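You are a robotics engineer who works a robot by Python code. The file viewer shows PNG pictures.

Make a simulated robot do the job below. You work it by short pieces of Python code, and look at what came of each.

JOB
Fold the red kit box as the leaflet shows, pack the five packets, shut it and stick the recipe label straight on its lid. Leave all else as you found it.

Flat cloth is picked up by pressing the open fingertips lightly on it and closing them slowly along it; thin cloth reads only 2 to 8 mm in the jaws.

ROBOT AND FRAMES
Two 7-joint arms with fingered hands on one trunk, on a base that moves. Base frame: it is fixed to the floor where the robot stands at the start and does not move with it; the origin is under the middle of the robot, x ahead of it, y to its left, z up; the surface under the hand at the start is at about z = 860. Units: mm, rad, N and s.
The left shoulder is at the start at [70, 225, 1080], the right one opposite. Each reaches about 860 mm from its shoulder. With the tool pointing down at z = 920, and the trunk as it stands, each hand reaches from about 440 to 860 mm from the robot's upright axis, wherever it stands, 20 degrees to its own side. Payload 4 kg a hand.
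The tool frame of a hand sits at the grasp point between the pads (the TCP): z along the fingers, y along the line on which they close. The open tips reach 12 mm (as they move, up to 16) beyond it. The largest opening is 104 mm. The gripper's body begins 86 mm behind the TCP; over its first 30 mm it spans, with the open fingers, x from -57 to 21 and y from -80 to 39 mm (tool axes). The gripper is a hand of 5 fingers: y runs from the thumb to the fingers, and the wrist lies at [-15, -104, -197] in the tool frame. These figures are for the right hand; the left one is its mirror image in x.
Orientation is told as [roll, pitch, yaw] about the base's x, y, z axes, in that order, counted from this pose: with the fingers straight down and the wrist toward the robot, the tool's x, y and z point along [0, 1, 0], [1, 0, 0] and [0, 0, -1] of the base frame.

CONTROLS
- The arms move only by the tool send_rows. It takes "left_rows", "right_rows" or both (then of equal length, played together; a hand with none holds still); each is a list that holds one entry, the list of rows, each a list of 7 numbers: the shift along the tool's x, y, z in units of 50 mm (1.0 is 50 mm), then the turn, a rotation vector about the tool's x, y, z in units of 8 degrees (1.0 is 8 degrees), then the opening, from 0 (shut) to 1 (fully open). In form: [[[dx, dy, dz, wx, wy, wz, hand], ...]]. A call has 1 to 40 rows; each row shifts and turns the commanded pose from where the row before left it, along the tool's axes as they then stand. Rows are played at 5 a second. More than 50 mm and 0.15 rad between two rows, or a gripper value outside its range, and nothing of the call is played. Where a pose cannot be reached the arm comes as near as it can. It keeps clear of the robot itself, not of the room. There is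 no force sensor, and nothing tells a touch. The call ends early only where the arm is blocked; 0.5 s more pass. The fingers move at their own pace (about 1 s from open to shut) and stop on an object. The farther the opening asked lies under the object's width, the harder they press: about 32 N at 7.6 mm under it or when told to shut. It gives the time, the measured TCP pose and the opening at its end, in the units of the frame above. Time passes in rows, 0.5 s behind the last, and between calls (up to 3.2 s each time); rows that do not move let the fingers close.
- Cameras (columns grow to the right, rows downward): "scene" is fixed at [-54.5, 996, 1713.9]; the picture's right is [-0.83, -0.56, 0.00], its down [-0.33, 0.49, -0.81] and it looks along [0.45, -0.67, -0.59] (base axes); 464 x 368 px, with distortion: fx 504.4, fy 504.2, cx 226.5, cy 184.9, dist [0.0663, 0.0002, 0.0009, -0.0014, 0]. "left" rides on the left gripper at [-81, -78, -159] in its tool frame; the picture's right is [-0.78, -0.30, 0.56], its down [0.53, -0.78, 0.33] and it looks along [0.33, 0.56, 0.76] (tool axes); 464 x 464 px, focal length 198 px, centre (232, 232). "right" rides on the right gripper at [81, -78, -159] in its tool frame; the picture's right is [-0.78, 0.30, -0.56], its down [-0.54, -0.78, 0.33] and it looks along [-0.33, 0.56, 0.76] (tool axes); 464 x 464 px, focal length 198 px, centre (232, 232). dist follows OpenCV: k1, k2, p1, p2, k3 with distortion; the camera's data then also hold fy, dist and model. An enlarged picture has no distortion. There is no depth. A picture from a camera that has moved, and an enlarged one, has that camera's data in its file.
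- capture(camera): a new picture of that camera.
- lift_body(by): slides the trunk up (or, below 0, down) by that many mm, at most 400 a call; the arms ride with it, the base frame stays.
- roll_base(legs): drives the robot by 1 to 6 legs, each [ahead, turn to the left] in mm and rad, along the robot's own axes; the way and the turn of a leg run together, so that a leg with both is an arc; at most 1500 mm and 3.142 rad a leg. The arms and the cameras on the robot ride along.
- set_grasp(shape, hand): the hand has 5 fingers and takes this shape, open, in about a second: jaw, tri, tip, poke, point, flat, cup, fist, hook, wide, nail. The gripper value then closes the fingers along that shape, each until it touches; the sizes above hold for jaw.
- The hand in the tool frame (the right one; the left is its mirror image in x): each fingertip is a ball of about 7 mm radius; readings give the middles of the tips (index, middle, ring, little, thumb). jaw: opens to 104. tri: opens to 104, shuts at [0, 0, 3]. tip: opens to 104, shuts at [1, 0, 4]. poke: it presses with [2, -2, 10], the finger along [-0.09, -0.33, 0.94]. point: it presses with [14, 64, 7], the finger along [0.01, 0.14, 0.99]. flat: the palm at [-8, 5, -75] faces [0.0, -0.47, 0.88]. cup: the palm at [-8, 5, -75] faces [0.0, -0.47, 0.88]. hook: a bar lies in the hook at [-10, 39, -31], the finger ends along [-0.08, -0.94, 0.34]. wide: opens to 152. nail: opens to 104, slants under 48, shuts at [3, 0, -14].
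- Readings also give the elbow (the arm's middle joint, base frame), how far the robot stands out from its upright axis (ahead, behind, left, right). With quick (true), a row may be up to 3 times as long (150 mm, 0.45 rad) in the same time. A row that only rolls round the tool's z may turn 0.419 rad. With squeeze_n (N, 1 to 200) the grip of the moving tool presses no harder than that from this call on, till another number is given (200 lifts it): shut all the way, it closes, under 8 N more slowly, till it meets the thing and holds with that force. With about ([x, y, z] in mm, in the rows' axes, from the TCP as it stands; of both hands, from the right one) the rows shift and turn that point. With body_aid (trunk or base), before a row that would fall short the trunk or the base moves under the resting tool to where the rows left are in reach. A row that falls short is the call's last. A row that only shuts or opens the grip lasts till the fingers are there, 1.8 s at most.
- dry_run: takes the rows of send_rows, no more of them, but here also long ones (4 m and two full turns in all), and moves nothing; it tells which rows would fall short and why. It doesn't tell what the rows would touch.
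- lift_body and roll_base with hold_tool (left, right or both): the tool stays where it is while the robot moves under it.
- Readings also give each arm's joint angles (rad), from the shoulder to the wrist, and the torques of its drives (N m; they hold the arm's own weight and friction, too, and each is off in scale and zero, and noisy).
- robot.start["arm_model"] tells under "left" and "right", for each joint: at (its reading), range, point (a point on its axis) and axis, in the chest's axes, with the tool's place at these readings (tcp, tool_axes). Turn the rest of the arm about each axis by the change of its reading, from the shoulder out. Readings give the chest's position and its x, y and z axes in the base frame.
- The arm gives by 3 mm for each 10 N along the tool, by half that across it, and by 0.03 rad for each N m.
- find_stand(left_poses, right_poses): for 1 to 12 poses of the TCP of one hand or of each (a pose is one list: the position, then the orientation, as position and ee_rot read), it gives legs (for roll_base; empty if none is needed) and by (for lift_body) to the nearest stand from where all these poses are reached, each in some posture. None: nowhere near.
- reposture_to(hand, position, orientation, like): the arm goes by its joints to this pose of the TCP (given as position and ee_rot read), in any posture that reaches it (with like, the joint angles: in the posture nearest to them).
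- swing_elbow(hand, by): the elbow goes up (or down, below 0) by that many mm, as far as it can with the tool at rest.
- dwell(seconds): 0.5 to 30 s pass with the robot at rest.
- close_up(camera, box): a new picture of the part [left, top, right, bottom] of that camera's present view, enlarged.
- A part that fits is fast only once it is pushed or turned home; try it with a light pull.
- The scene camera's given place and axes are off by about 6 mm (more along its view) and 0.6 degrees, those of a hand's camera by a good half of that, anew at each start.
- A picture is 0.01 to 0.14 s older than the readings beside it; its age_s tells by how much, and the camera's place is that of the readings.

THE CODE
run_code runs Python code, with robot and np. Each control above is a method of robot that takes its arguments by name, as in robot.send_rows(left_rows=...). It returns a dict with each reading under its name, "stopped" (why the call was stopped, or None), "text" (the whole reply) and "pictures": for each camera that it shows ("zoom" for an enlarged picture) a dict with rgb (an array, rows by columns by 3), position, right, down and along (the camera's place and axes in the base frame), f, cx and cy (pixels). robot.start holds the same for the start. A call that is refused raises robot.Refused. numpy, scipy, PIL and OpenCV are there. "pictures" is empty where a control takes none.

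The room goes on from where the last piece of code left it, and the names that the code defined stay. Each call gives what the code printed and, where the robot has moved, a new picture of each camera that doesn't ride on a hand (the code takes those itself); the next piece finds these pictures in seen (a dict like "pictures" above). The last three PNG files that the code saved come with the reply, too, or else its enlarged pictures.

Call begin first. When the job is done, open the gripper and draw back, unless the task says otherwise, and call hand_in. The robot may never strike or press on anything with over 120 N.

Request:
begin()

```text
The code runs in /workdir/runs/start0.
t: 0.0
left_position: [578.0, 223.9, 1066.8]
left_ee_rot: [-0.001, 0.002, 0.001]
left_gripper_width: 103.6
left_shape: jaw
left_fingertips: [[-6.0, 58.5, 3.2], [11.2, 59.6, 4.8], [27.9, 59.6, 0.0], [43.0, 56.4, -19.4], [-0.1, -58.5, 2.6]]
left_joint angles: [1.306, 0.555, -0.532, 1.738, 0.834, -2.011, 0.604]
left_joint torques: [17.2, -0.61, 6.71, 3.83, -0.65, 0.86, -0.06]
left_elbow: [347.4, 388.5, 1022.7]
right_position: [538.0, -289.4, 1066.3]
right_ee_rot: [-0.001, 0.002, 0.0]
right_gripper_width: 103.4
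right_shape: jaw
right_fingertips: [[6.3, 57.9, 2.9], [-11.9, 58.5, 3.8], [-27.9, 58.9, 0.6], [-42.4, 57.0, -18.3], [-0.5, -58.5, 1.7]]
right_joint angles: [1.442, 0.956, -0.787, 1.864, -1.944, 1.785, -2.445]
right_joint torques: [13.7, 1.99, 5.16, 0.31, -0.52, -0.7, 0.02]
right_elbow: [273.0, -488.3, 1068.2]
trunk travel left (down, up): [-575.0, 365.0]
robot x, y, heading: [2.4, -2.5, 0.005]
stands out: [654.0, 270.0, 469.0, 567.0]
chest position: [1.3, 0.0, 1080.7]
chest axes: [[1.0, 0.0, -0.0002], [0.0, 1.0, 0.0], [0.0002, 0.0, 1.0]]
at 0 s; pictures: scene
```

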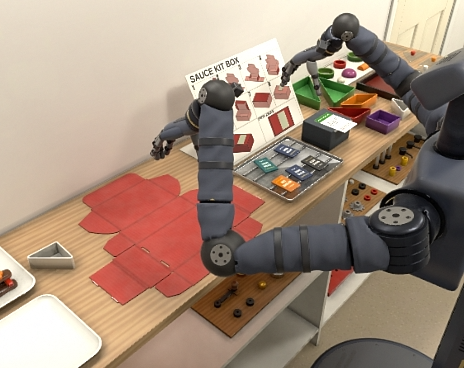

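```python
from PIL import Image
import numpy as np, cv2
def save(p,name,s=1):
    im=Image.fromarray(p['rgb'])
    if s!=1: im=im.resize((int(im.width*s),int(im.height*s)),Image.LANCZOS)
    im.save(name)
print(robot.start.keys())
print(robot.start['arm_model'])
l=robot.capture(camera='left'); r=robot.capture(camera='right')
print(l['text'])
print({k:v for k,v in l['pictures']['left'].items() if k!='rgb'})
save(l['pictures']['left'],'l.png',2); save(r['pictures']['right'],'r.png',2)
z=robot.close_up(camera='scene',box=[170,30,330,190])
print(z['text'])
print({k:v for k,v in z['pictures']['zoom'].items() if k!='rgb'}, z['pictures']['zoom']['rgb'].shape)
save(z['pictures']['zoom'],'z.png',1)
```

```text
dict_keys(['stopped', 'text', 't', 'left_position', 'left_ee_rot', 'left_gripper_width', 'left_shape', 'left_fingertips', 'left_joint angles', 'left_joint torques', 'left_elbow', 'right_position', 'right_ee_rot', 'right_gripper_width', 'right_shape', 'right_fingertips', 'right_joint angles', 'right_joint torques', 'right_elbow', 'trunk travel left (down, up)', 'robot x, y, heading', 'stands out', 'chest position', 'chest axes', 'pictures', 'arm_model'])
{'left': {'at': [1.30603, 0.55554, -0.53285, 1.73905, 0.83409, -2.0101, 0.60458], 'range': [[-1.15192, 2.96706], [-0.40143, 2.56563], [-2.56563, 2.56563], [0.03491, 2.51327], [-2.86234, 2.86234], [-2.00713, 2.00713], [-3.00197, 3.00197]], 'point': [[69.8, 155.0, 0.1], [69.8, 225.0, 0.1], [151.0, 277.3, -21.9], [350.1, 390.5, -58.0], [401.6, 348.4, 18.3], [473.2, 240.1, 184.3], [506.2, 240.1, 140.4]], 'axis': [[0.0, -1.0, 0.0], [0.2615, 0.0, 0.9652], [-0.82, -0.5274, 0.2222], [0.3056, -0.7318, -0.6091], [-0.3397, 0.5139, -0.7878], [-0.4536, -0.8232, -0.3414], [-0.6013, -0.0001, 0.799]], 'slides': [False, False, False, False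, False, False, False], 'tcp': [577.5, 225.1, -13.0], 'tool_axes': [[-0.0007, 1.0, -0.0004], [1.0, 0.0007, -0.0007], [-0.0007, -0.0004, -1.0]]}, 'right': {'at': [1.44234, 0.95661, -0.78679, 1.86488, -1.94412, 1.78477, -2.44486], 'range': [[-1.15192, 2.96706], [-0.40143, 2.56563], [-2.56563, 2.56563], [0.03491, 2.51327], [-2.86234, 2.86234], [-2.00713, 2.00713], [-3.00197, 3.00197]], 'point': [[69.8, -155.0, 0.1], [69.8, -225.0, 0.1], [126.4, -305.9, -7.2], [271.7, -486.5, -11.7], [333.1, -437.5, 52.1], [432.2, -305.3, 183.0], [465.3, -305.3, 139.0]], 'axis': [[0.0, -1.0, 0.0], [-0.1279, 0.0, -0.9918], [0.5715, -0.8173, -0.0737], [-0.4818, -0.4069, 0.7761], [0.4701, 0.6274, 0.6208], [-0.5129, 0.7666, -0.3864], [0.6021, 0.0004, -0.7984]], 'slides': [False, False, False, False, False, False, False], 'tcp': [536.7, -290.2, -14.3], 'tool_axes': [[-0.0006, 1.0, 0.0], [1.0, 0.0006, 0.0003], [0.0003, 0.0, -1.0]]}}
taken
{'position': array([ 500.8,  143.4, 1225.9]), 'right': array([-0.2954, -0.7762, -0.5569]), 'down': array([-0.7783,  0.5336, -0.331 ]), 'along': array([ 0.5542,  0.3356, -0.7617]), 'f': 198.5, 'cx': 232.0, 'cy': 232.0, 'age_s': 0.028}
2.35 times; it has an f, cx and cy of its own
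{'position': array([ -54.5,  996. , 1713.9]), 'right': array([-0.8277, -0.5612,  0.    ]), 'down': array([-0.3304,  0.4873, -0.8083]), 'along': array([ 0.4536, -0.669 , -0.5887]), 'f': 1183.9, 'cx': 177.0, 'cy': 361.7, 'age_s': 0.042} (374, 464, 3)
at 0 s; pictures: l.png, r.png, z.png
```

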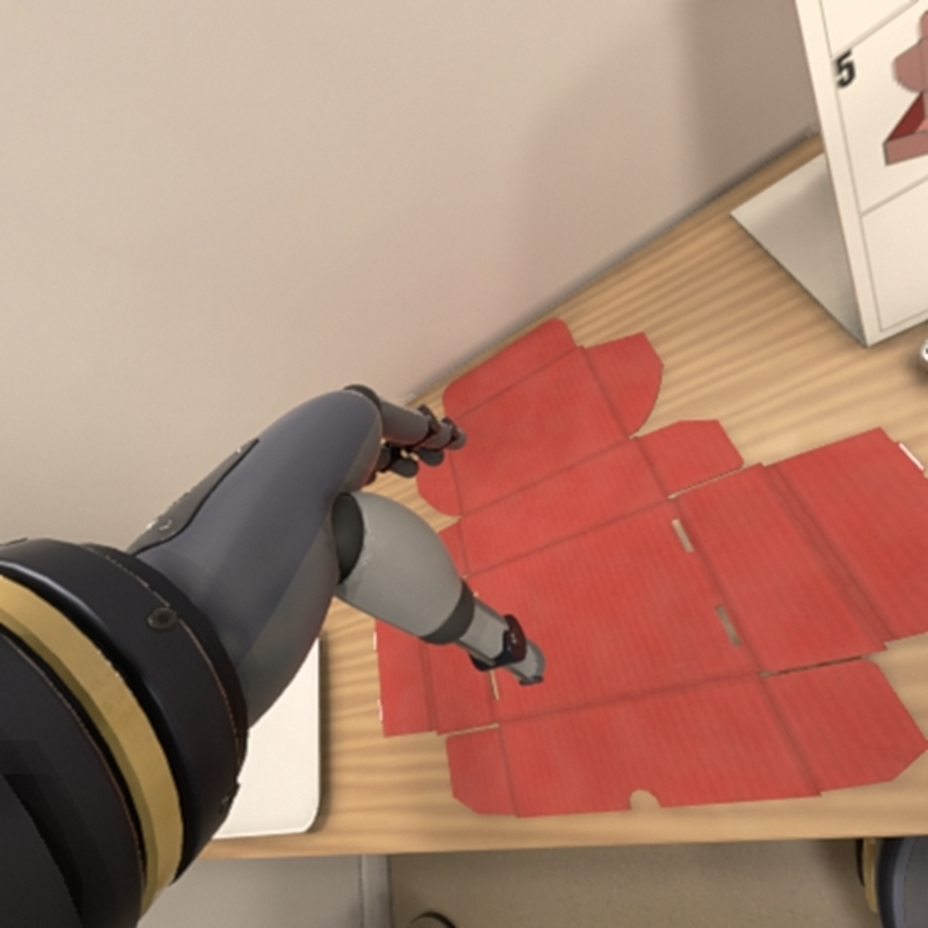

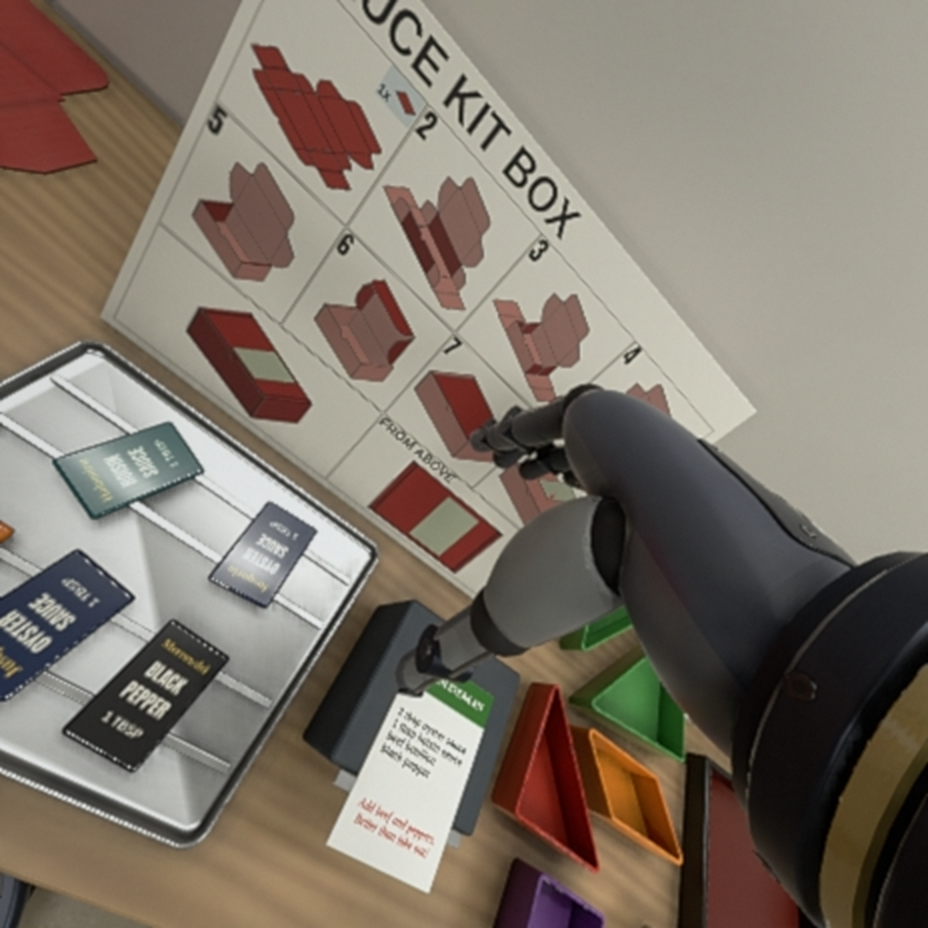

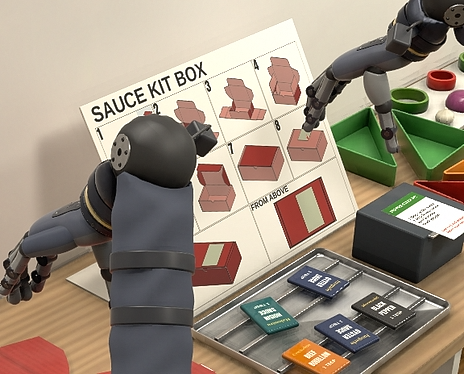

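```python
def zoom(cam,box,name=None,s=2):
    z=robot.close_up(camera=cam,box=[int(b) for b in box])['pictures']['zoom']
    if name: save(z,name,s)
    return z
z1=zoom('right',[80,10,260,190],'a.png')
z2=zoom('right',[70,90,250,240],'b.png')
z3=zoom('scene',[225,50,305,150],'c.png')
```

```text
at 0 s; pictures: a.png, b.png, c.png
```

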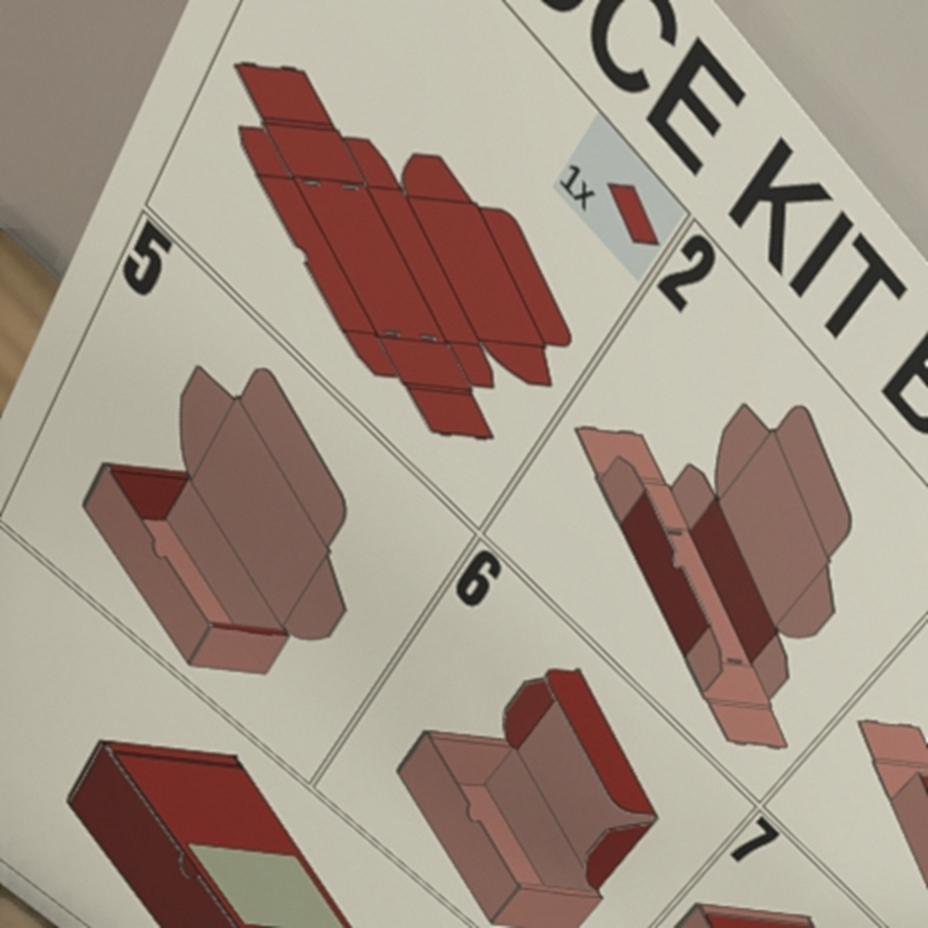

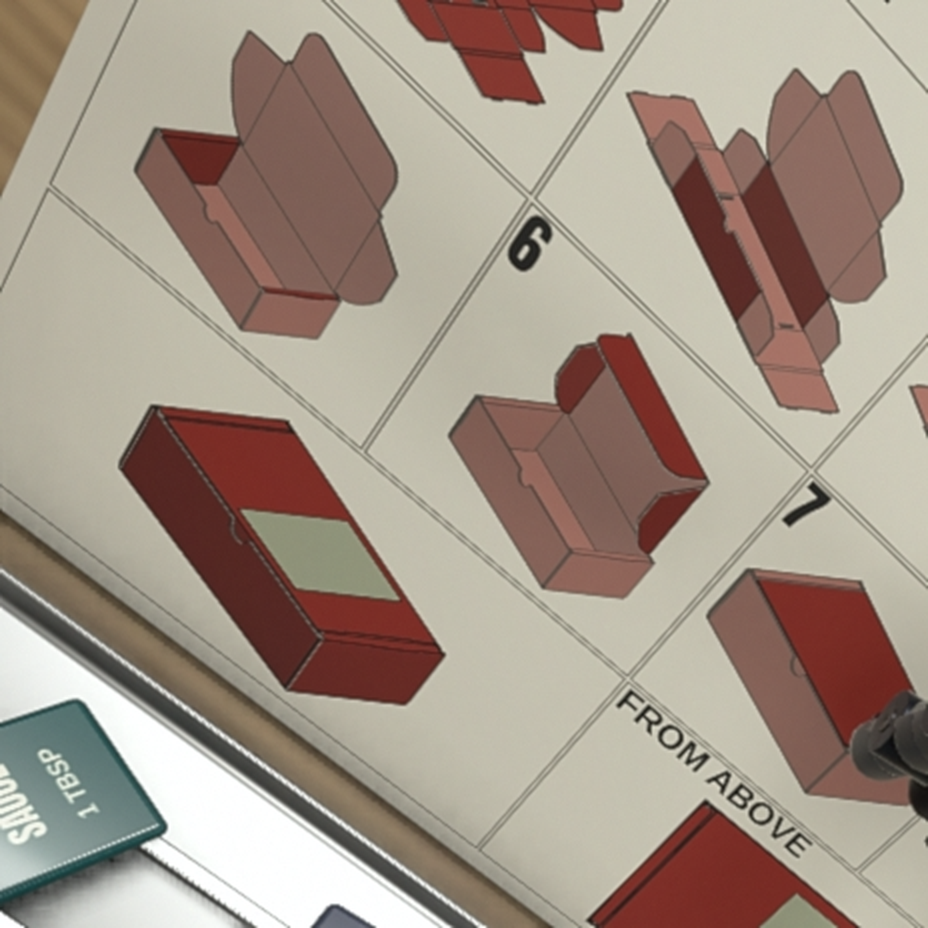

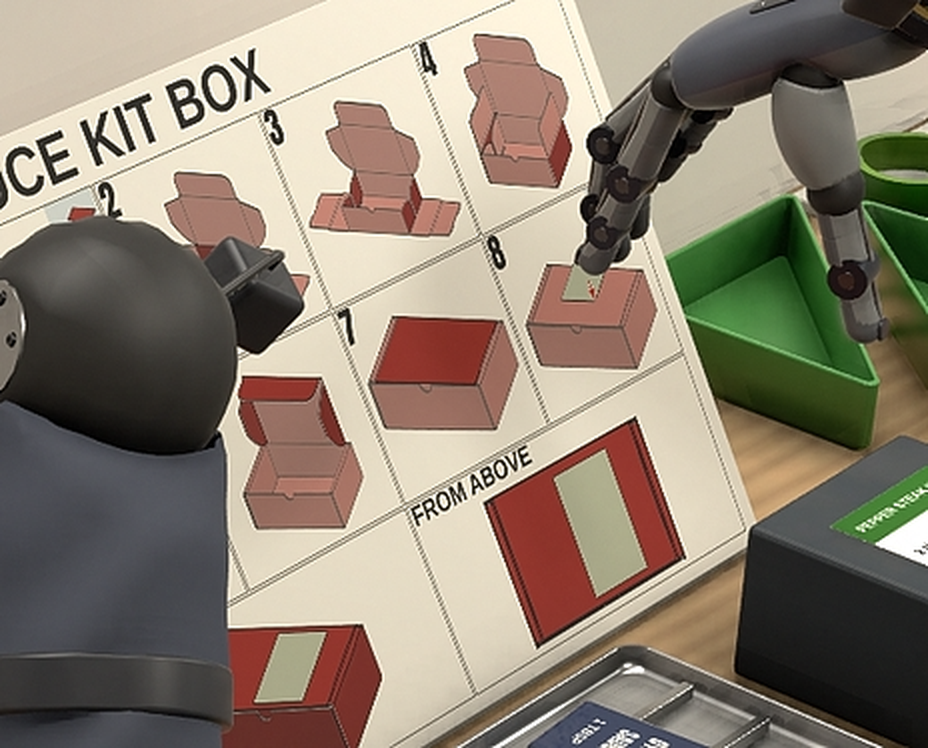

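```python
from scipy.spatial.transform import Rotation as Rot
from PIL import ImageDraw
R0=np.array([[0,1,0],[1,0,0],[0,0,-1.]]).T
def rpy2R(r): return Rot.from_euler('xyz',r).as_matrix()@R0
def R2rpy(R): return Rot.from_matrix(R@R0.T).as_euler('xyz')
def proj(p,P):
    P=np.asarray(P,float); d=P-np.asarray(p['position'])
    z=d@np.asarray(p['along']); x=d@np.asarray(p['right'])/z; y=d@np.asarray(p['down'])/z
    fy=p.get('fy',p['f'])
    if p.get('dist') is not None:
        k1,k2,p1,p2,k3=p['dist']; r2=x*x+y*y; k=1+k1*r2+k2*r2*r2+k3*r2**3
        x,y=x*k+2*p1*x*y+p2*(r2+2*x*x), y*k+p1*(r2+2*y*y)+2*p2*x*y
    u=p['cx']+p['f']*x; v=p['cy']+fy*y
    u=np.where(z>1,u,-1e4); v=np.where(z>1,v,-1e4)
    return np.stack([u,v],-1)
def ray(p,u,v):
    fy=p.get('fy',p['f'])
    x=(u-p['cx'])/p['f']; y=(v-p['cy'])/fy
    if p.get('dist') is not None:
        x,y=cv2.undistortPoints(np.array([[[x,y]]],float),np.eye(3),np.array(p['dist']))[0,0]
    d=np.asarray(p['along'])+x*np.asarray(p['right'])+y*np.asarray(p['down'])
    return np.asarray(p['position'],float),d/np.linalg.norm(d)
def bp(p,u,v,z=860):
    o,d=ray(p,u,v); return o+d*(z-o[2])/d[2]
def tri(obs):
    A=np.zeros((3,3));b=np.zeros(3)
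    for p,u,v in obs:
        o,d=ray(p,u,v); M=np.eye(3)-np.outer(d,d); A+=M; b+=M@o
    X=np.linalg.solve(A,b); return X,[np.round(proj(p,X)-[u,v],1) for p,u,v in obs]
def ortho(p,x0,x1,y0,y1,z=860,s=2,name=None,grid=50):
    xs=x1-np.arange(int((x1-x0)*s))/s; ys=y1-np.arange(int((y1-y0)*s))/s
    X,Y=np.meshgrid(xs,ys,indexing='ij')
    uv=proj(p,np.stack([X,Y,np.full_like(X,z)],-1)).astype(np.float32)
    im=cv2.remap(p['rgb'],uv[...,0]-0.5*0,uv[...,1]-0.5*0,cv2.INTER_CUBIC)
    if name:
        I=Image.fromarray(im); D=ImageDraw.Draw(I,'RGBA')
        if grid:
            for x in range(int(np.ceil(x0/grid)*grid),int(x1)+1,grid):
                D.line([(0,(x1-x)*s),(I.width,(x1-x)*s)],fill=(0,255,255,70)); D.text((2,(x1-x)*s),str(x),fill=(0,0,255,255))
            for y in range(int(np.ceil(y0/grid)*grid),int(y1)+1,grid):
                D.line([((y1-y)*s,0),((y1-y)*s,I.height)],fill=(0,255,255,70)); D.text(((y1-y)*s+2,2),str(y),fill=(0,0,255,255))
        I.save(name)
    return im
def cap(c): return robot.capture(camera=c)['pictures'][c]
L0=l['pictures']['left'];Rr0=r['pictures']['right'];S0=robot.start['pictures']['scene']
print({k:v for k,v in S0.items() if k!='rgb'})
ortho(L0,400,900,-50,550,name='a.png',s=1.8)
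ortho(S0,400,900,-50,550,name='b.png',s=1.8)
ortho(Rr0,400,900,-550,50,name='c.png',s=1.8)
```

```text
{'position': array([ -54.5,  996. , 1713.9]), 'right': array([-0.8277, -0.5612,  0.    ]), 'down': array([-0.3304,  0.4873, -0.8083]), 'along': array([ 0.4536, -0.669 , -0.5887]), 'f': 504.4, 'cx': 226.5, 'cy': 184.9, 'fy': 504.2, 'dist': array([ 0.0663,  0.0002,  0.0009, -0.0014,  0.    ]), 'model': 'radial', 'age_s': 0.042}
at 0 s; pictures: a.png, b.png, c.png
```

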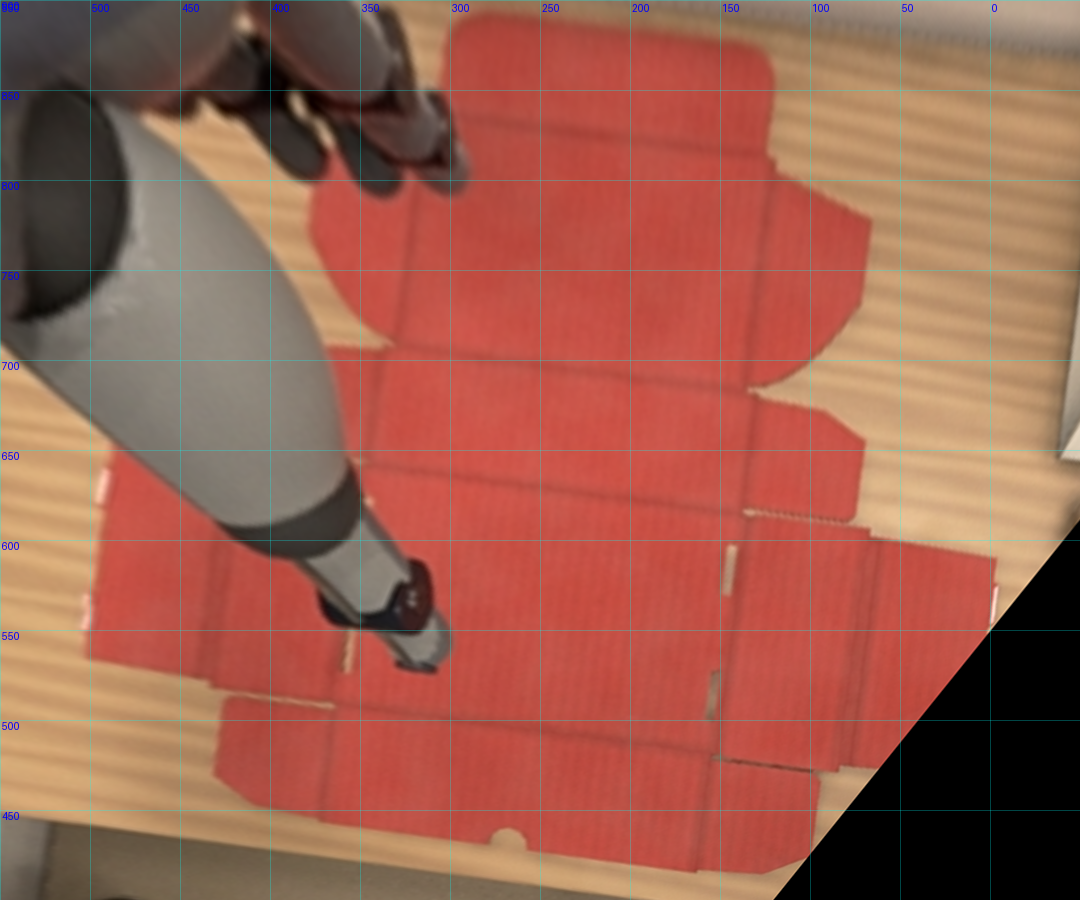

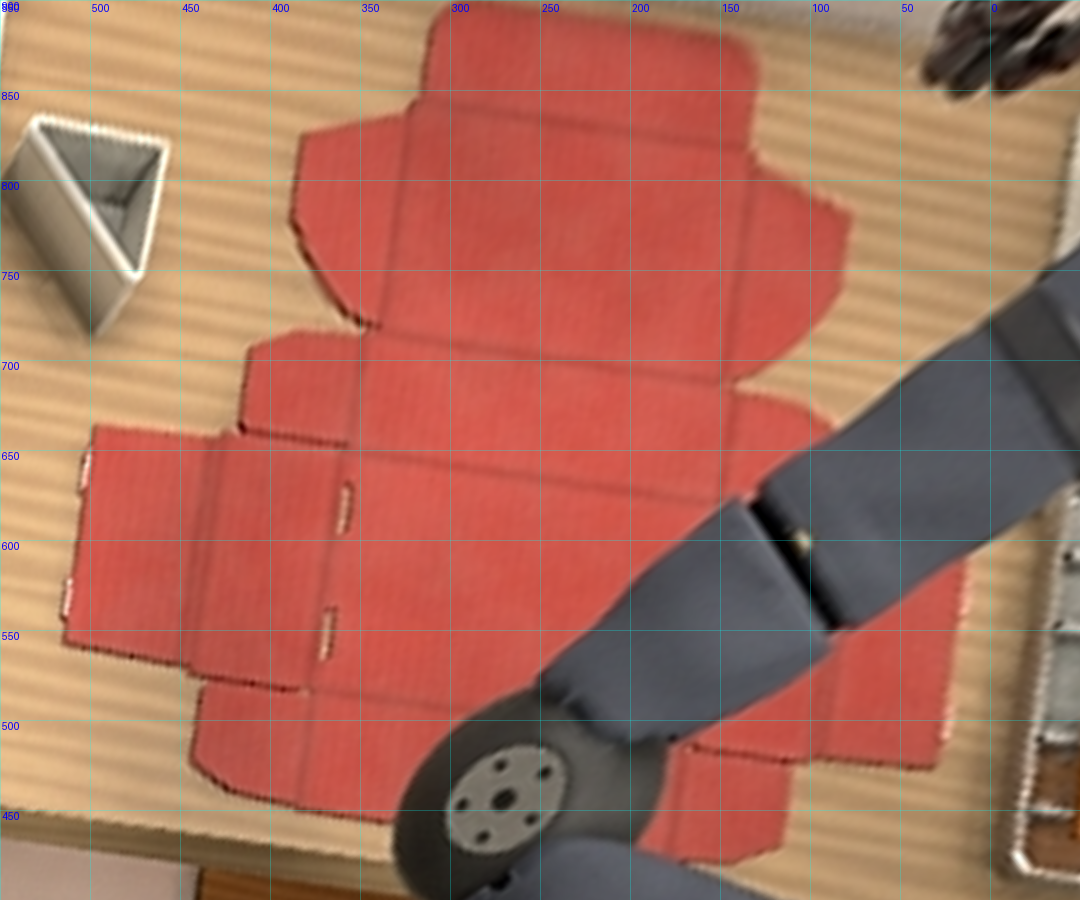

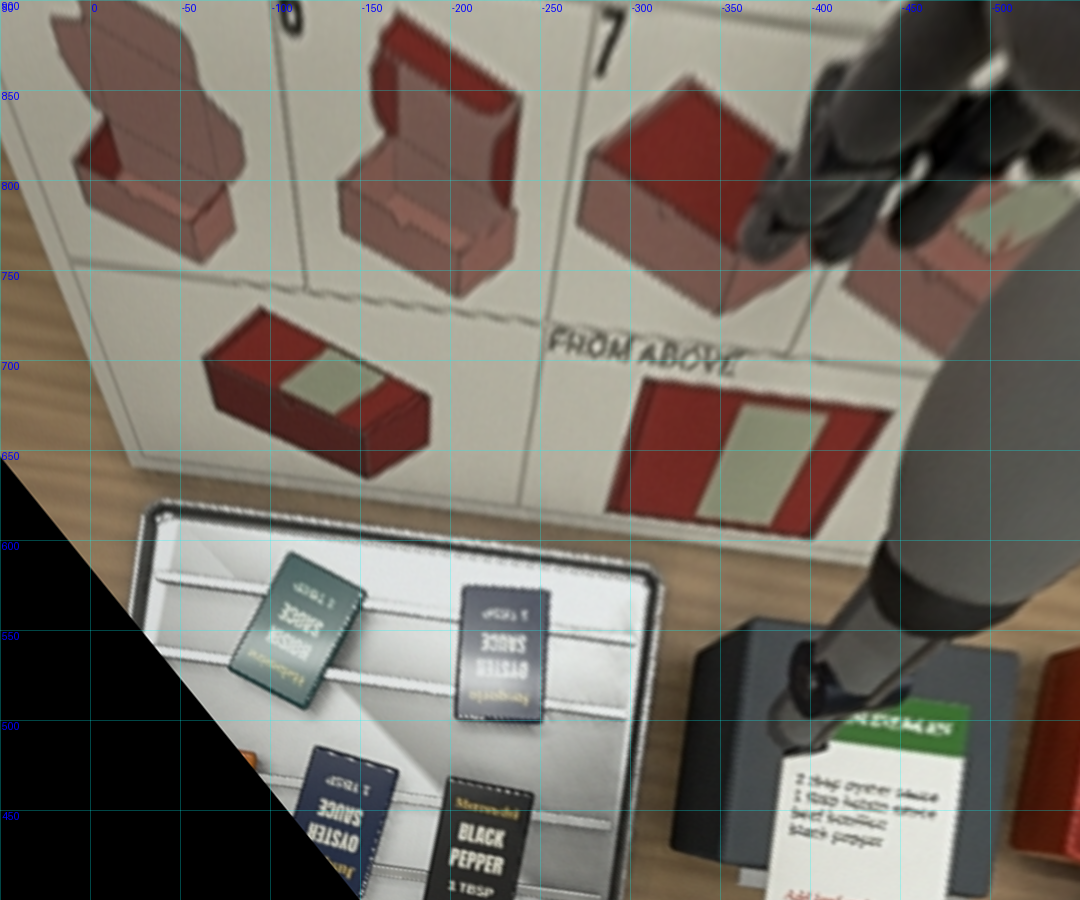

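```python
z1=zoom('scene',[70,165,190,265],'a.png')
z2=zoom('scene',[80,225,200,315],'b.png')
z3=zoom('left',[320,190,464,410],'c.png')
```

```text
at 0 s; pictures: a.png, b.png, c.png
```

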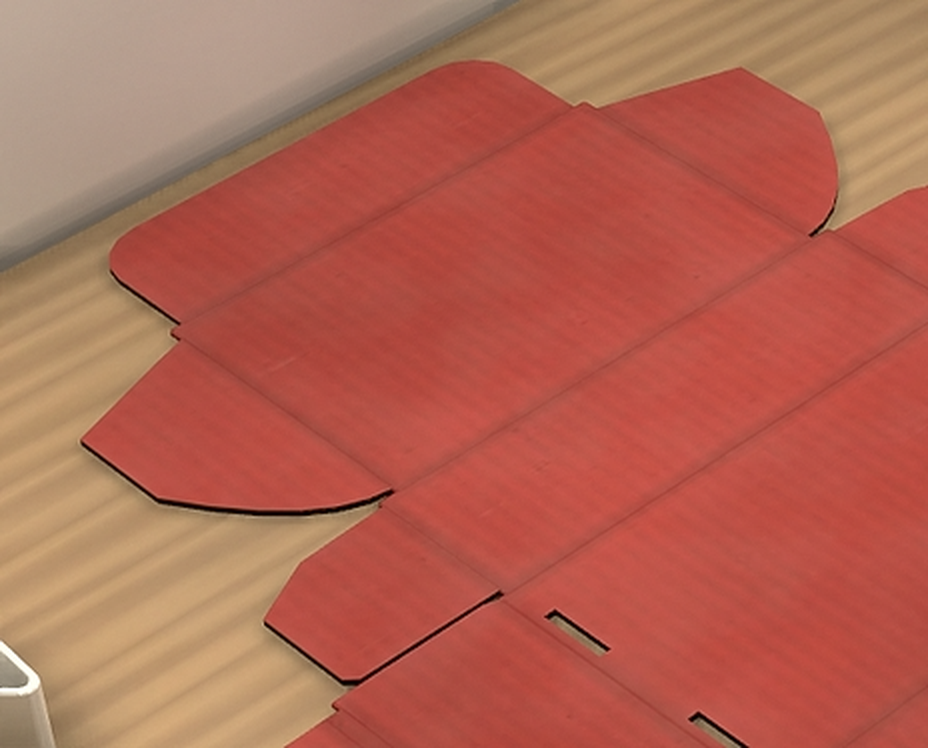

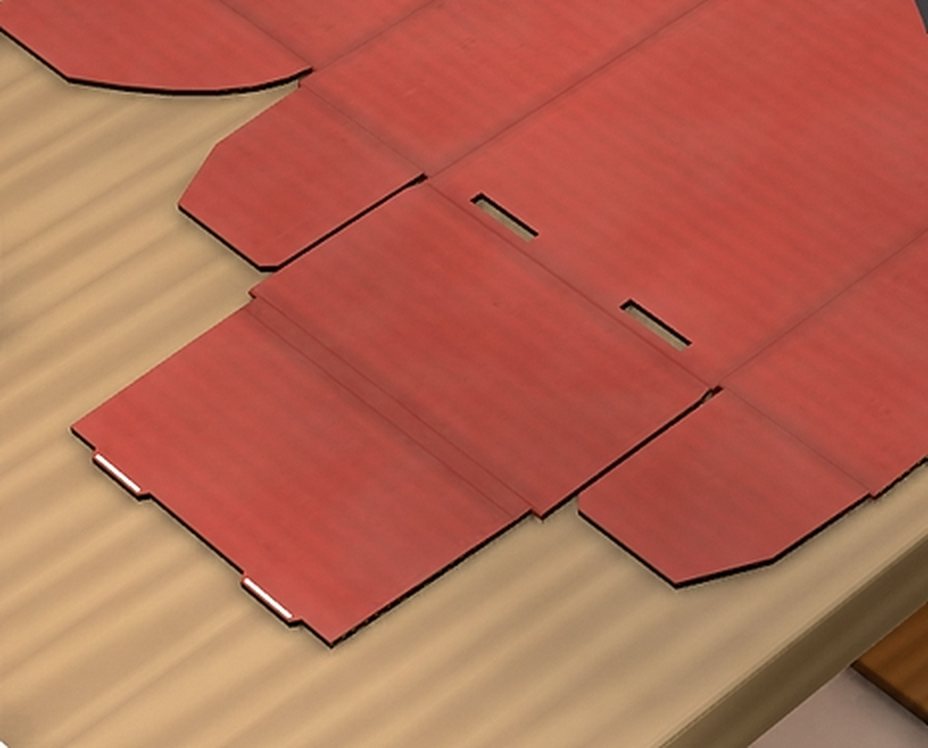

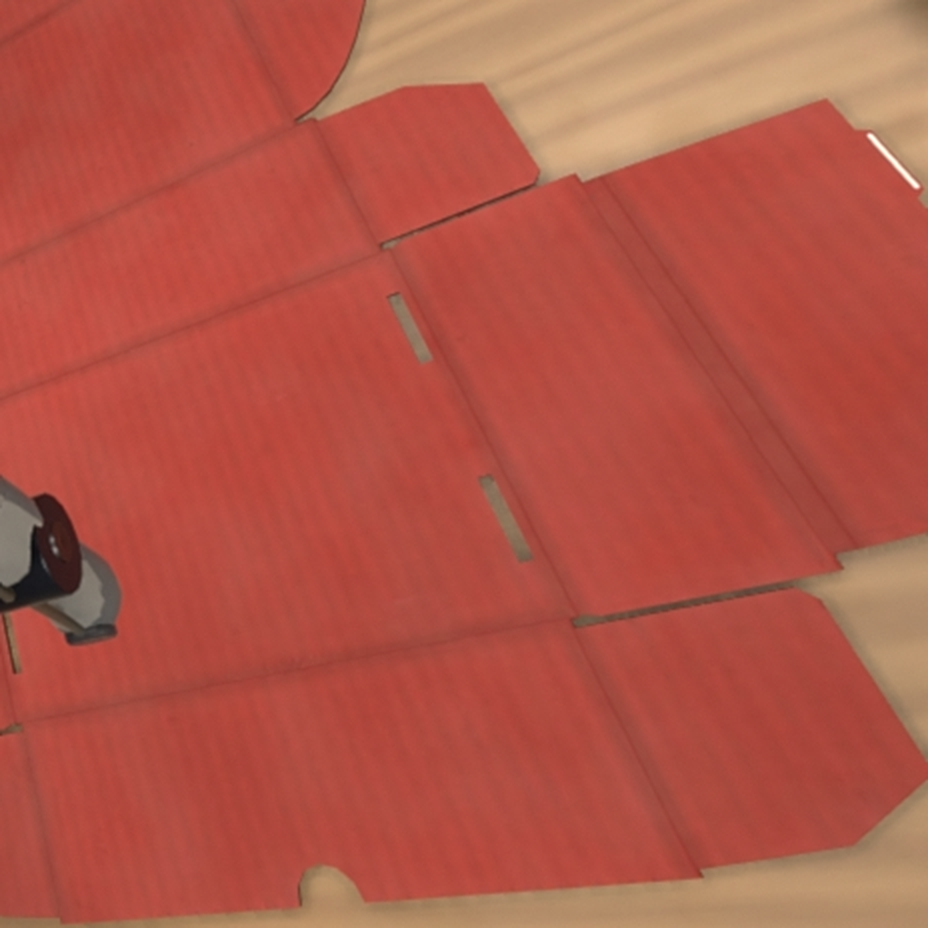

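```python
ST={}
def upd(res):
    global LAST
    LAST=res
    for k,v in res.items():
        if k not in('pictures','text'): ST[k]=v
    return res
upd(robot.start)
def pose(h): return np.array(ST[h+'_position'],float), rpy2R(ST[h+'_ee_rot'])
res=upd(robot.lift_body(by=250)); print(res['text'])
L1=cap('left');R1=cap('right');save(L1,'a.png',2);save(R1,'b.png',2)
```

```text
t: 3.7
left_position: [577.5, 224.2, 1315.5]
left_ee_rot: [-0.001, 0.002, 0.002]
left_gripper_width: 103.6
left_shape: jaw
left_fingertips: [[-6.0, 58.5, 3.2], [11.2, 59.6, 4.8], [27.9, 59.6, 0.0], [43.0, 56.4, -19.4], [-0.1, -58.5, 2.6]]
left_joint angles: [1.3, 0.555, -0.529, 1.742, 0.831, -2.011, 0.602]
left_joint torques: [17.38, -1.79, 6.02, 2.74, -0.64, 0.76, -0.17]
left_elbow: [350.1, 389.5, 1267.1]
right_position: [538.0, -289.4, 1314.5]
right_ee_rot: [-0.001, 0.002, 0.0]
right_gripper_width: 103.4
right_shape: jaw
right_fingertips: [[6.3, 57.9, 2.9], [-11.9, 58.5, 3.8], [-27.9, 58.9, 0.6], [-42.4, 57.0, -18.3], [-0.5, -58.5, 1.7]]
right_joint angles: [1.436, 0.956, -0.784, 1.866, -1.948, 1.784, -2.445]
right_joint torques: [14.36, 1.13, 5.25, -0.03, -0.41, -0.59, 0.01]
right_elbow: [270.2, -486.5, 1318.4]
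trunk travel left (down, up): [-825.0, 115.0]
robot x, y, heading: [2.4, -2.5, 0.005]
stands out: [654.0, 270.0, 469.0, 567.0]
chest position: [0.9, -1.4, 1331.1]
chest axes: [[1.0, 0.0, -0.0004], [0.0, 1.0, 0.0001], [0.0004, -0.0001, 1.0]]
at 4 s; pictures: scene, a.png, b.png
```

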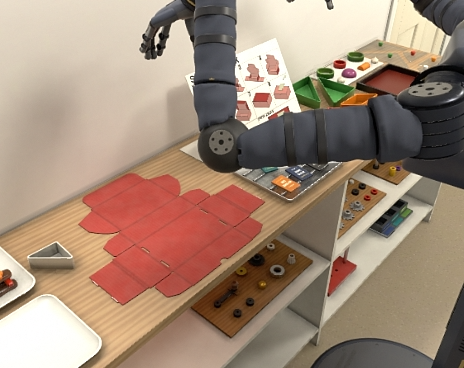

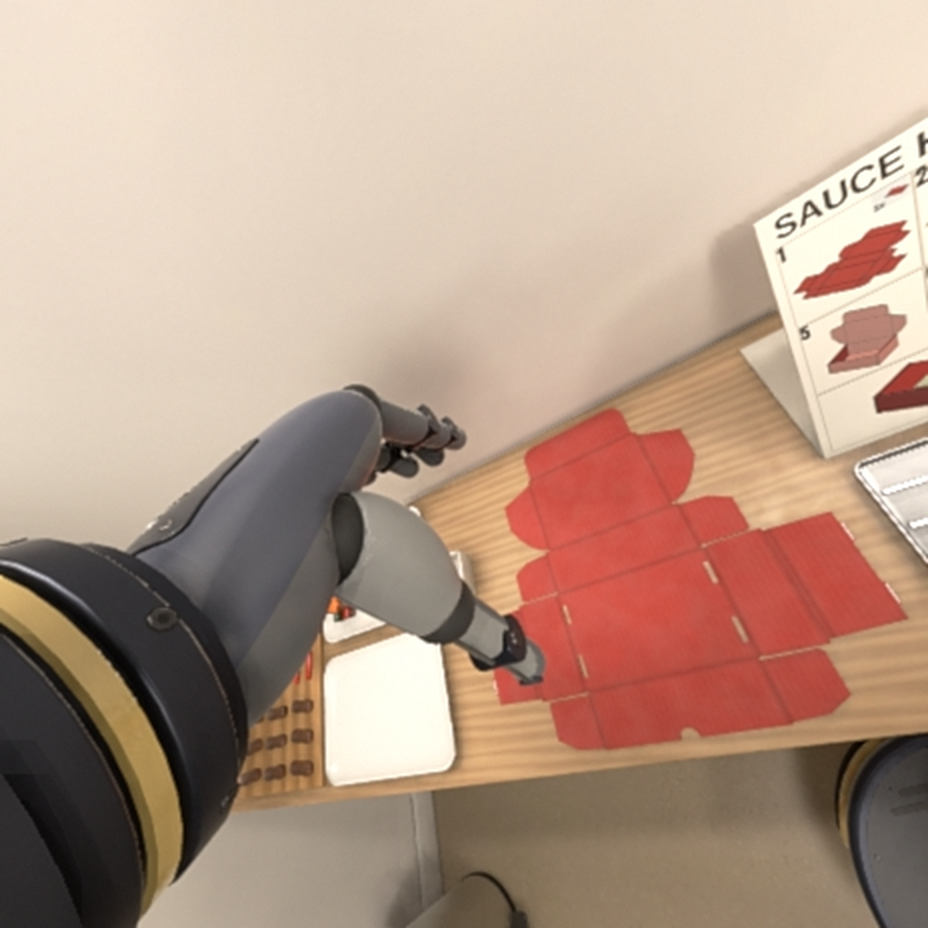

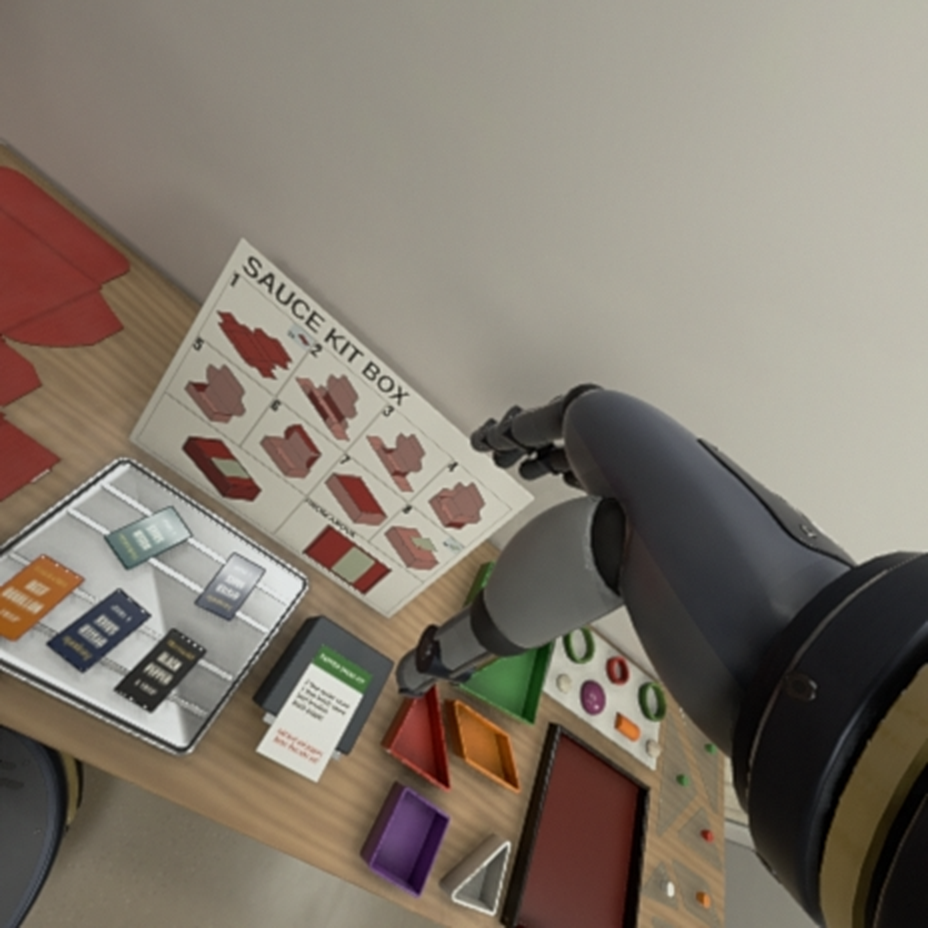

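```python
z=zoom('right',[55,110,275,320])
# leaflet corners in full picture (2x coordinates /2)
cs=np.array([[243,238],[533,496],[388,616],[129,440]])/2
def warp_leaf(zs,W=1400,H=1000):
    H_=cv2.getPerspectiveTransform(np.float32([[0,0],[W,0],[W,H],[0,H]]),np.float32(cs))
    U,V=np.meshgrid(np.arange(W),np.arange(H)); q=np.stack([U,V,np.ones_like(U)],-1)@H_.T; q=q[...,:2]/q[...,2:]
    d=np.asarray(R1['along'])+((q[...,0]-R1['cx'])/R1['f'])[...,None]*R1['right']+((q[...,1]-R1['cy'])/R1['f'])[...,None]*R1['down']
    P=R1['position']+500*d
    out=np.zeros((H,W,3),np.uint8)
    for zz in zs:
        uv=proj(zz,P).astype(np.float32); im=cv2.remap(zz['rgb'],uv[...,0],uv[...,1],cv2.INTER_CUBIC)
        m=(uv[...,0]>2)&(uv[...,1]>2)&(uv[...,0]<zz['rgb'].shape[1]-3)&(uv[...,1]<zz['rgb'].shape[0]-3)
        out[m]=im[m]
    return out
zs=[z]+[zoom('right',[a,b,a+80,b+80]) for a in (60,125,190) for b in (115,175,235)]
Image.fromarray(warp_leaf(zs)).save('a.png')
zoom('left',[160,360,330,464],'b.png')
```

```text
at 4 s; pictures: a.png, b.png
```

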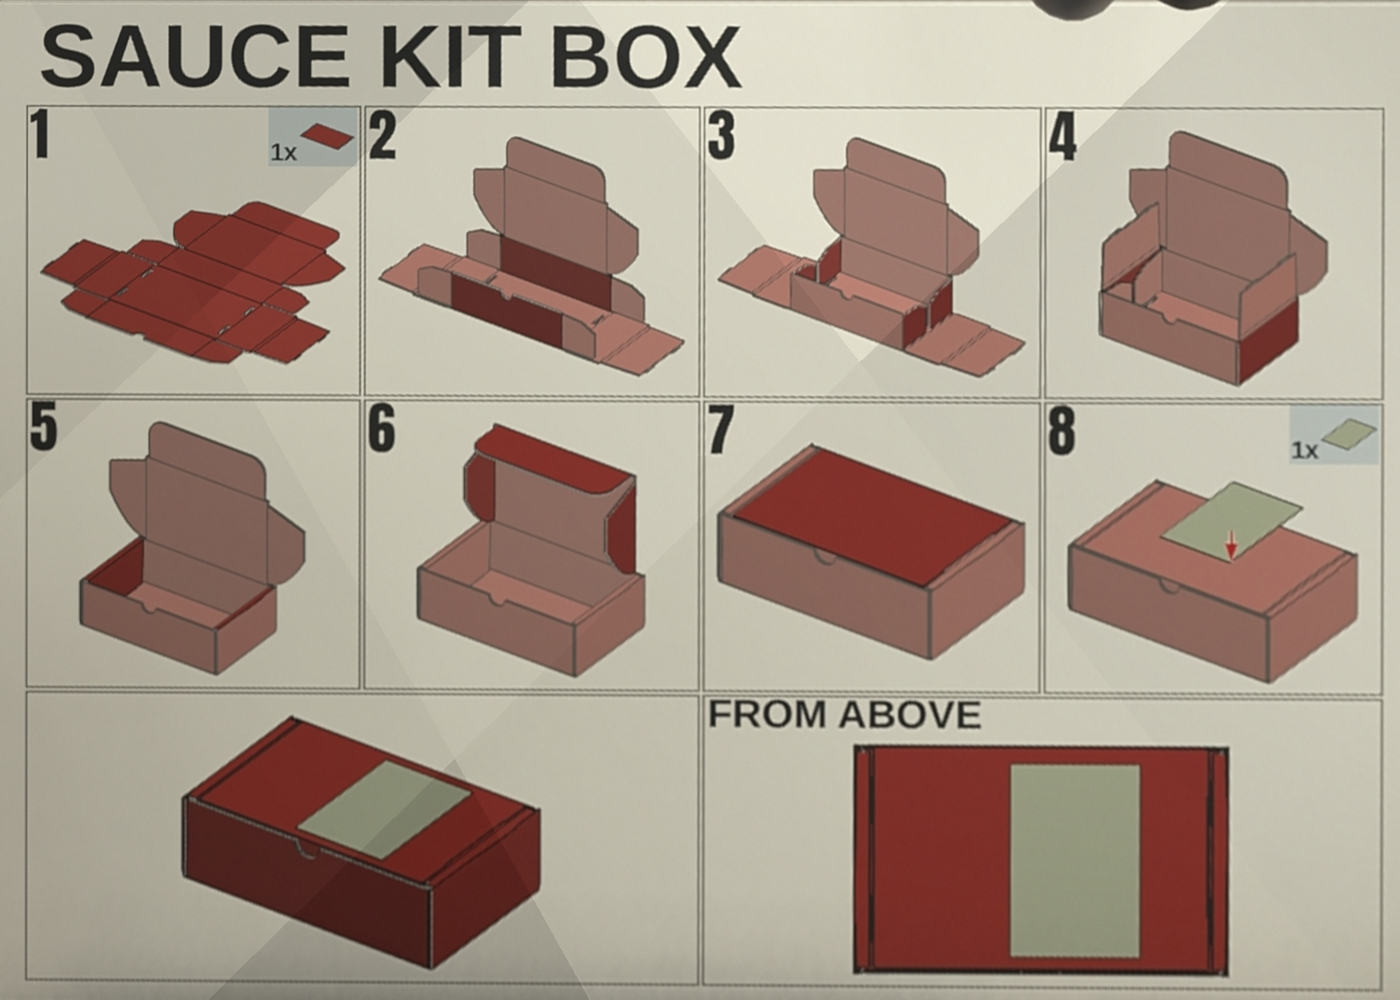

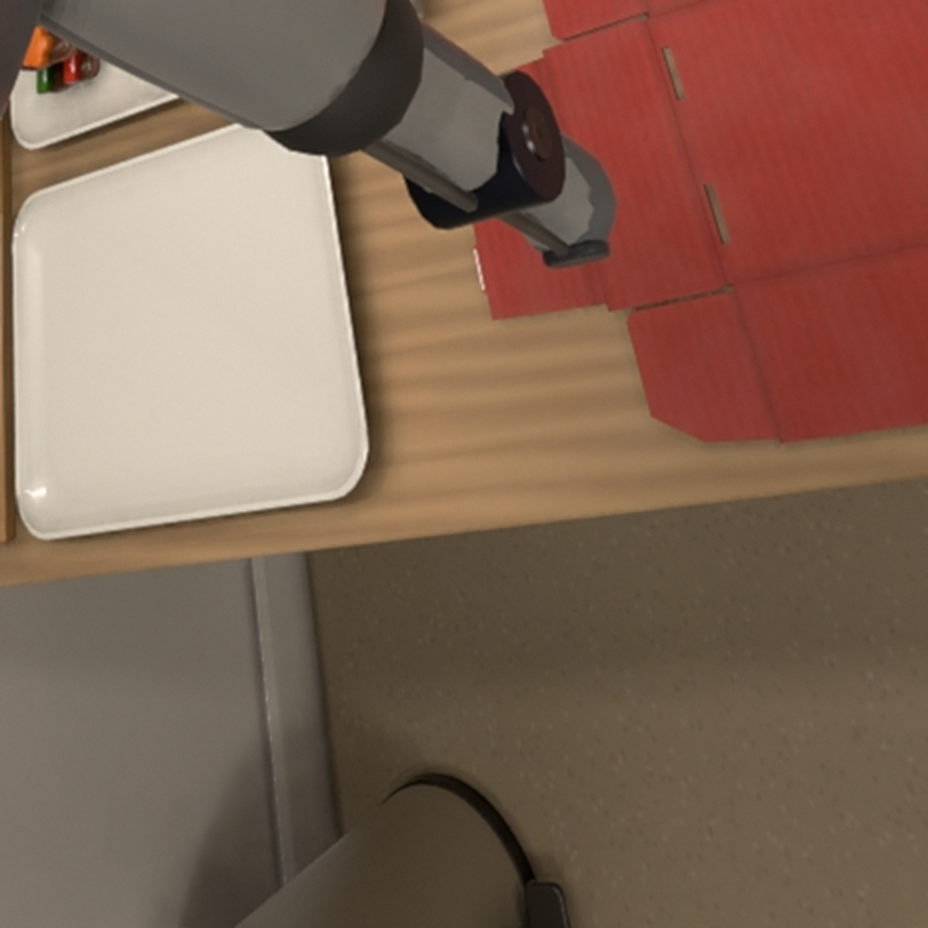

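```python
np.set_printoptions(precision=2,suppress=True,linewidth=160)
print('bin',bp(L1,240,437,0),bp(L1,262,455,0))
e1=bp(L1,130,403,860);e2=bp(L1,440,368.5,860); print('edge',e1,e2,np.arctan2(e1[0]-e2[0],e1[1]-e2[1]))
CMD={h:list(pose(h))+[1.0] for h in('left','right')}
def sync(h=None):
    for k in ([h] if h else ('left','right')):
        CMD[k][0],CMD[k][1]=pose(k)
def rv(R): return Rot.from_matrix(R).as_rotvec()
def Rv(v): return Rot.from_rotvec(np.asarray(v,float)).as_matrix()
def Rx(a): return Rv([np.radians(a),0,0])
def Ry(a): return Rv([0,np.radians(a),0])
def Rz(a): return Rv([0,0,np.radians(a)])
def interp(a,b,n,about=None):
    o=np.zeros(3) if about is None else np.asarray(about,float)
    w=rv(a[1].T@b[1]); out=[]
    pa=a[0]+a[1]@o; pb=b[0]+b[1]@o
    for i in range(1,n+1):
        t=i/n; R=a[1]@Rv(w*t); out.append([pa+(pb-pa)*t-R@o,R,a[2]+(b[2]-a[2])*t])
    return out
def nsteps(a,b,st,rs):
    return max(1,int(np.ceil(np.linalg.norm(b[0]-a[0])/st-1e-6)),int(np.ceil(np.linalg.norm(rv(a[1].T@b[1]))/rs-1e-6)))
def torows(a,seq):
    rows=[]
    for b in seq:
        rows.append([float(x) for x in list(a[1].T@(b[0]-a[0])/50)+list(rv(a[1].T@b[1])/np.radians(8))+[min(1,max(0,b[2]))]]); a=b
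    return rows
def fill(h,w,prev):
    w=list(w)+[None]*(3-len(w))
    return [prev[0] if w[0] is None else np.asarray(w[0],float), prev[1] if w[1] is None else w[1], prev[2] if w[2] is None else w[2]]
def plan(left=None,right=None,st=30,rs=0.12,about=None):
    W={h:w for h,w in(('left',left),('right',right)) if w is not None}
    n=max(len(w) for w in W.values()); cur={h:CMD[h] for h in W}; seq={h:[] for h in W}
    for i in range(n):
        tg={h:fill(h,W[h][min(i,len(W[h])-1)],cur[h]) for h in W}
        k=max(nsteps(cur[h],tg[h],st,rs) for h in W)
        for h in W:
            seq[h]+=interp(cur[h],tg[h],k,None if about is None else about.get(h)); cur[h]=tg[h]
    return seq
def err(h):
    p,R=pose(h); return p-CMD[h][0], np.degrees(rv(R@CMD[h][1].T))
def play(seq,verbose=True,**kw):
    n=len(next(iter(seq.values())))
    for i in range(0,n,40):
        args={h+'_rows':[torows(CMD[h],s[i:i+40])] for h,s in seq.items()}
        res=upd(robot.send_rows(**args,**kw))
        for h,s in seq.items(): CMD[h]=list(s[i:i+40][-1])
        if res['stopped']:
            print('STOPPED',res['stopped']); 
            for h in seq: print(h,'err',*err(h))
            return False
    if verbose:
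        for h in seq: print(h,np.round(ST[h+'_position'],1),'err',*err(h),'w',ST[h+'_gripper_width'])
    return True
def go(left=None,right=None,st=30,rs=0.12,about=None,verbose=True,**kw): return play(plan(left,right,st,rs,about),verbose,**kw)
def dry(left=None,right=None,st=45,rs=0.14,about=None):
    seq=plan(left,right,st,rs,about)
    n=len(next(iter(seq.values()))); 
    if n>40:
        idx=np.unique(np.linspace(0,n-1,40).round().astype(int)); seq={h:[s[i] for i in idx] for h,s in seq.items()}
    r=robot.dry_run(**{h+'_rows':[torows(CMD[h],s)] for h,s in seq.items()}); return r['text']
tl=[(np.array([480,330,1250.]),Rz(60)@Ry(20)@R0)]
print(dry(left=tl))
```

```text
bin [ 161.53 1262.15    0.  ] [  62.08 1132.5     0.  ]
edge [ 531.71 1106.07  860.  ] [387.91  99.88 860.  ] 0.1419598830456308
every row is in reach
left fingertips at the last pose, as now bent (base frame): [[512.0, 374.0, 1229.0], [498.0, 383.0, 1227.0], [484.0, 394.0, 1231.0], [473.0, 404.0, 1250.0], [452.0, 282.0, 1270.0]]
at 4 s; pictures: scene
```

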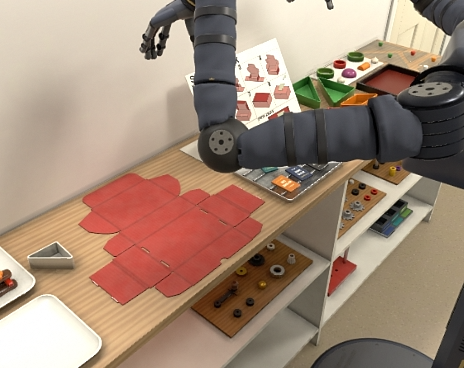

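```python
tl=[(np.array([330,600,1250.]),Rz(85)@R0)]
t=dry(left=tl);print(t)
if t.startswith('every'):
    go(left=tl,st=45,rs=0.14)
    save(cap('left'),'a.png',1.5)
print(ST['left_joint angles'])
```

```text
every row is in reach
left fingertips at the last pose, as now bent (base frame): [[342.0, 658.0, 1249.0], [325.0, 661.0, 1248.0], [308.0, 663.0, 1252.0], [293.0, 662.0, 1271.0], [325.0, 542.0, 1250.0]]
left [ 331.7  602.1 1250.3] err [1.7 2.1 0.3] [-0.18 -0.04  0.2 ] w 103.6
[1.112, 1.841, -0.82, 1.995, 1.147, -1.834, 1.546]
at 6 s; pictures: scene, a.png
```

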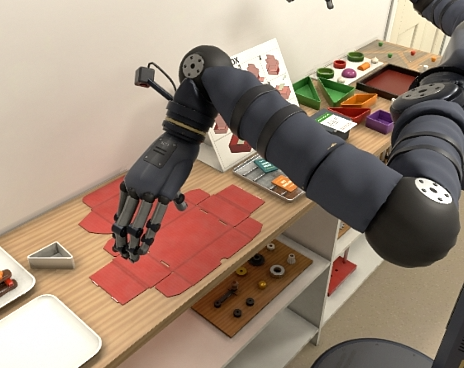

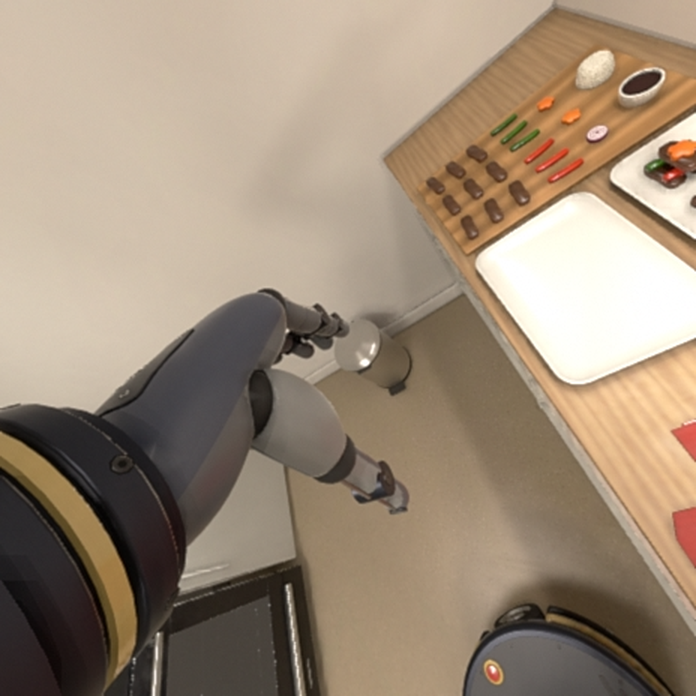

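```python
p=cap('left')
for u,v in[(287,470),(322,690),(330,375),(460,292)]: print(bp(p,u/1.5,v/1.5,0))
print('table end',bp(p,385/1.5,158/1.5,860),bp(p,556/1.5,8/1.5,860))
go(left=[(np.array([540,260,1315.]),R0)],st=45,rs=0.14)
print(ST['stands out'])
```

```text
[-821.35 1155.75    0.  ]
[-927.69  226.32    0.  ]
[-307.87 1512.85    0.  ]
[ 575.57 1419.25    0.  ]
table end [ 574.88 1403.84  860.  ] [1062.23 1343.01  860.  ]
left [ 540.9  261.1 1316.6] err [0.9 1.1 1.6] [ 0.11  0.11 -0.23] w 103.6
[617.0, 270.0, 556.0, 565.0]
at 9 s; pictures: scene
```

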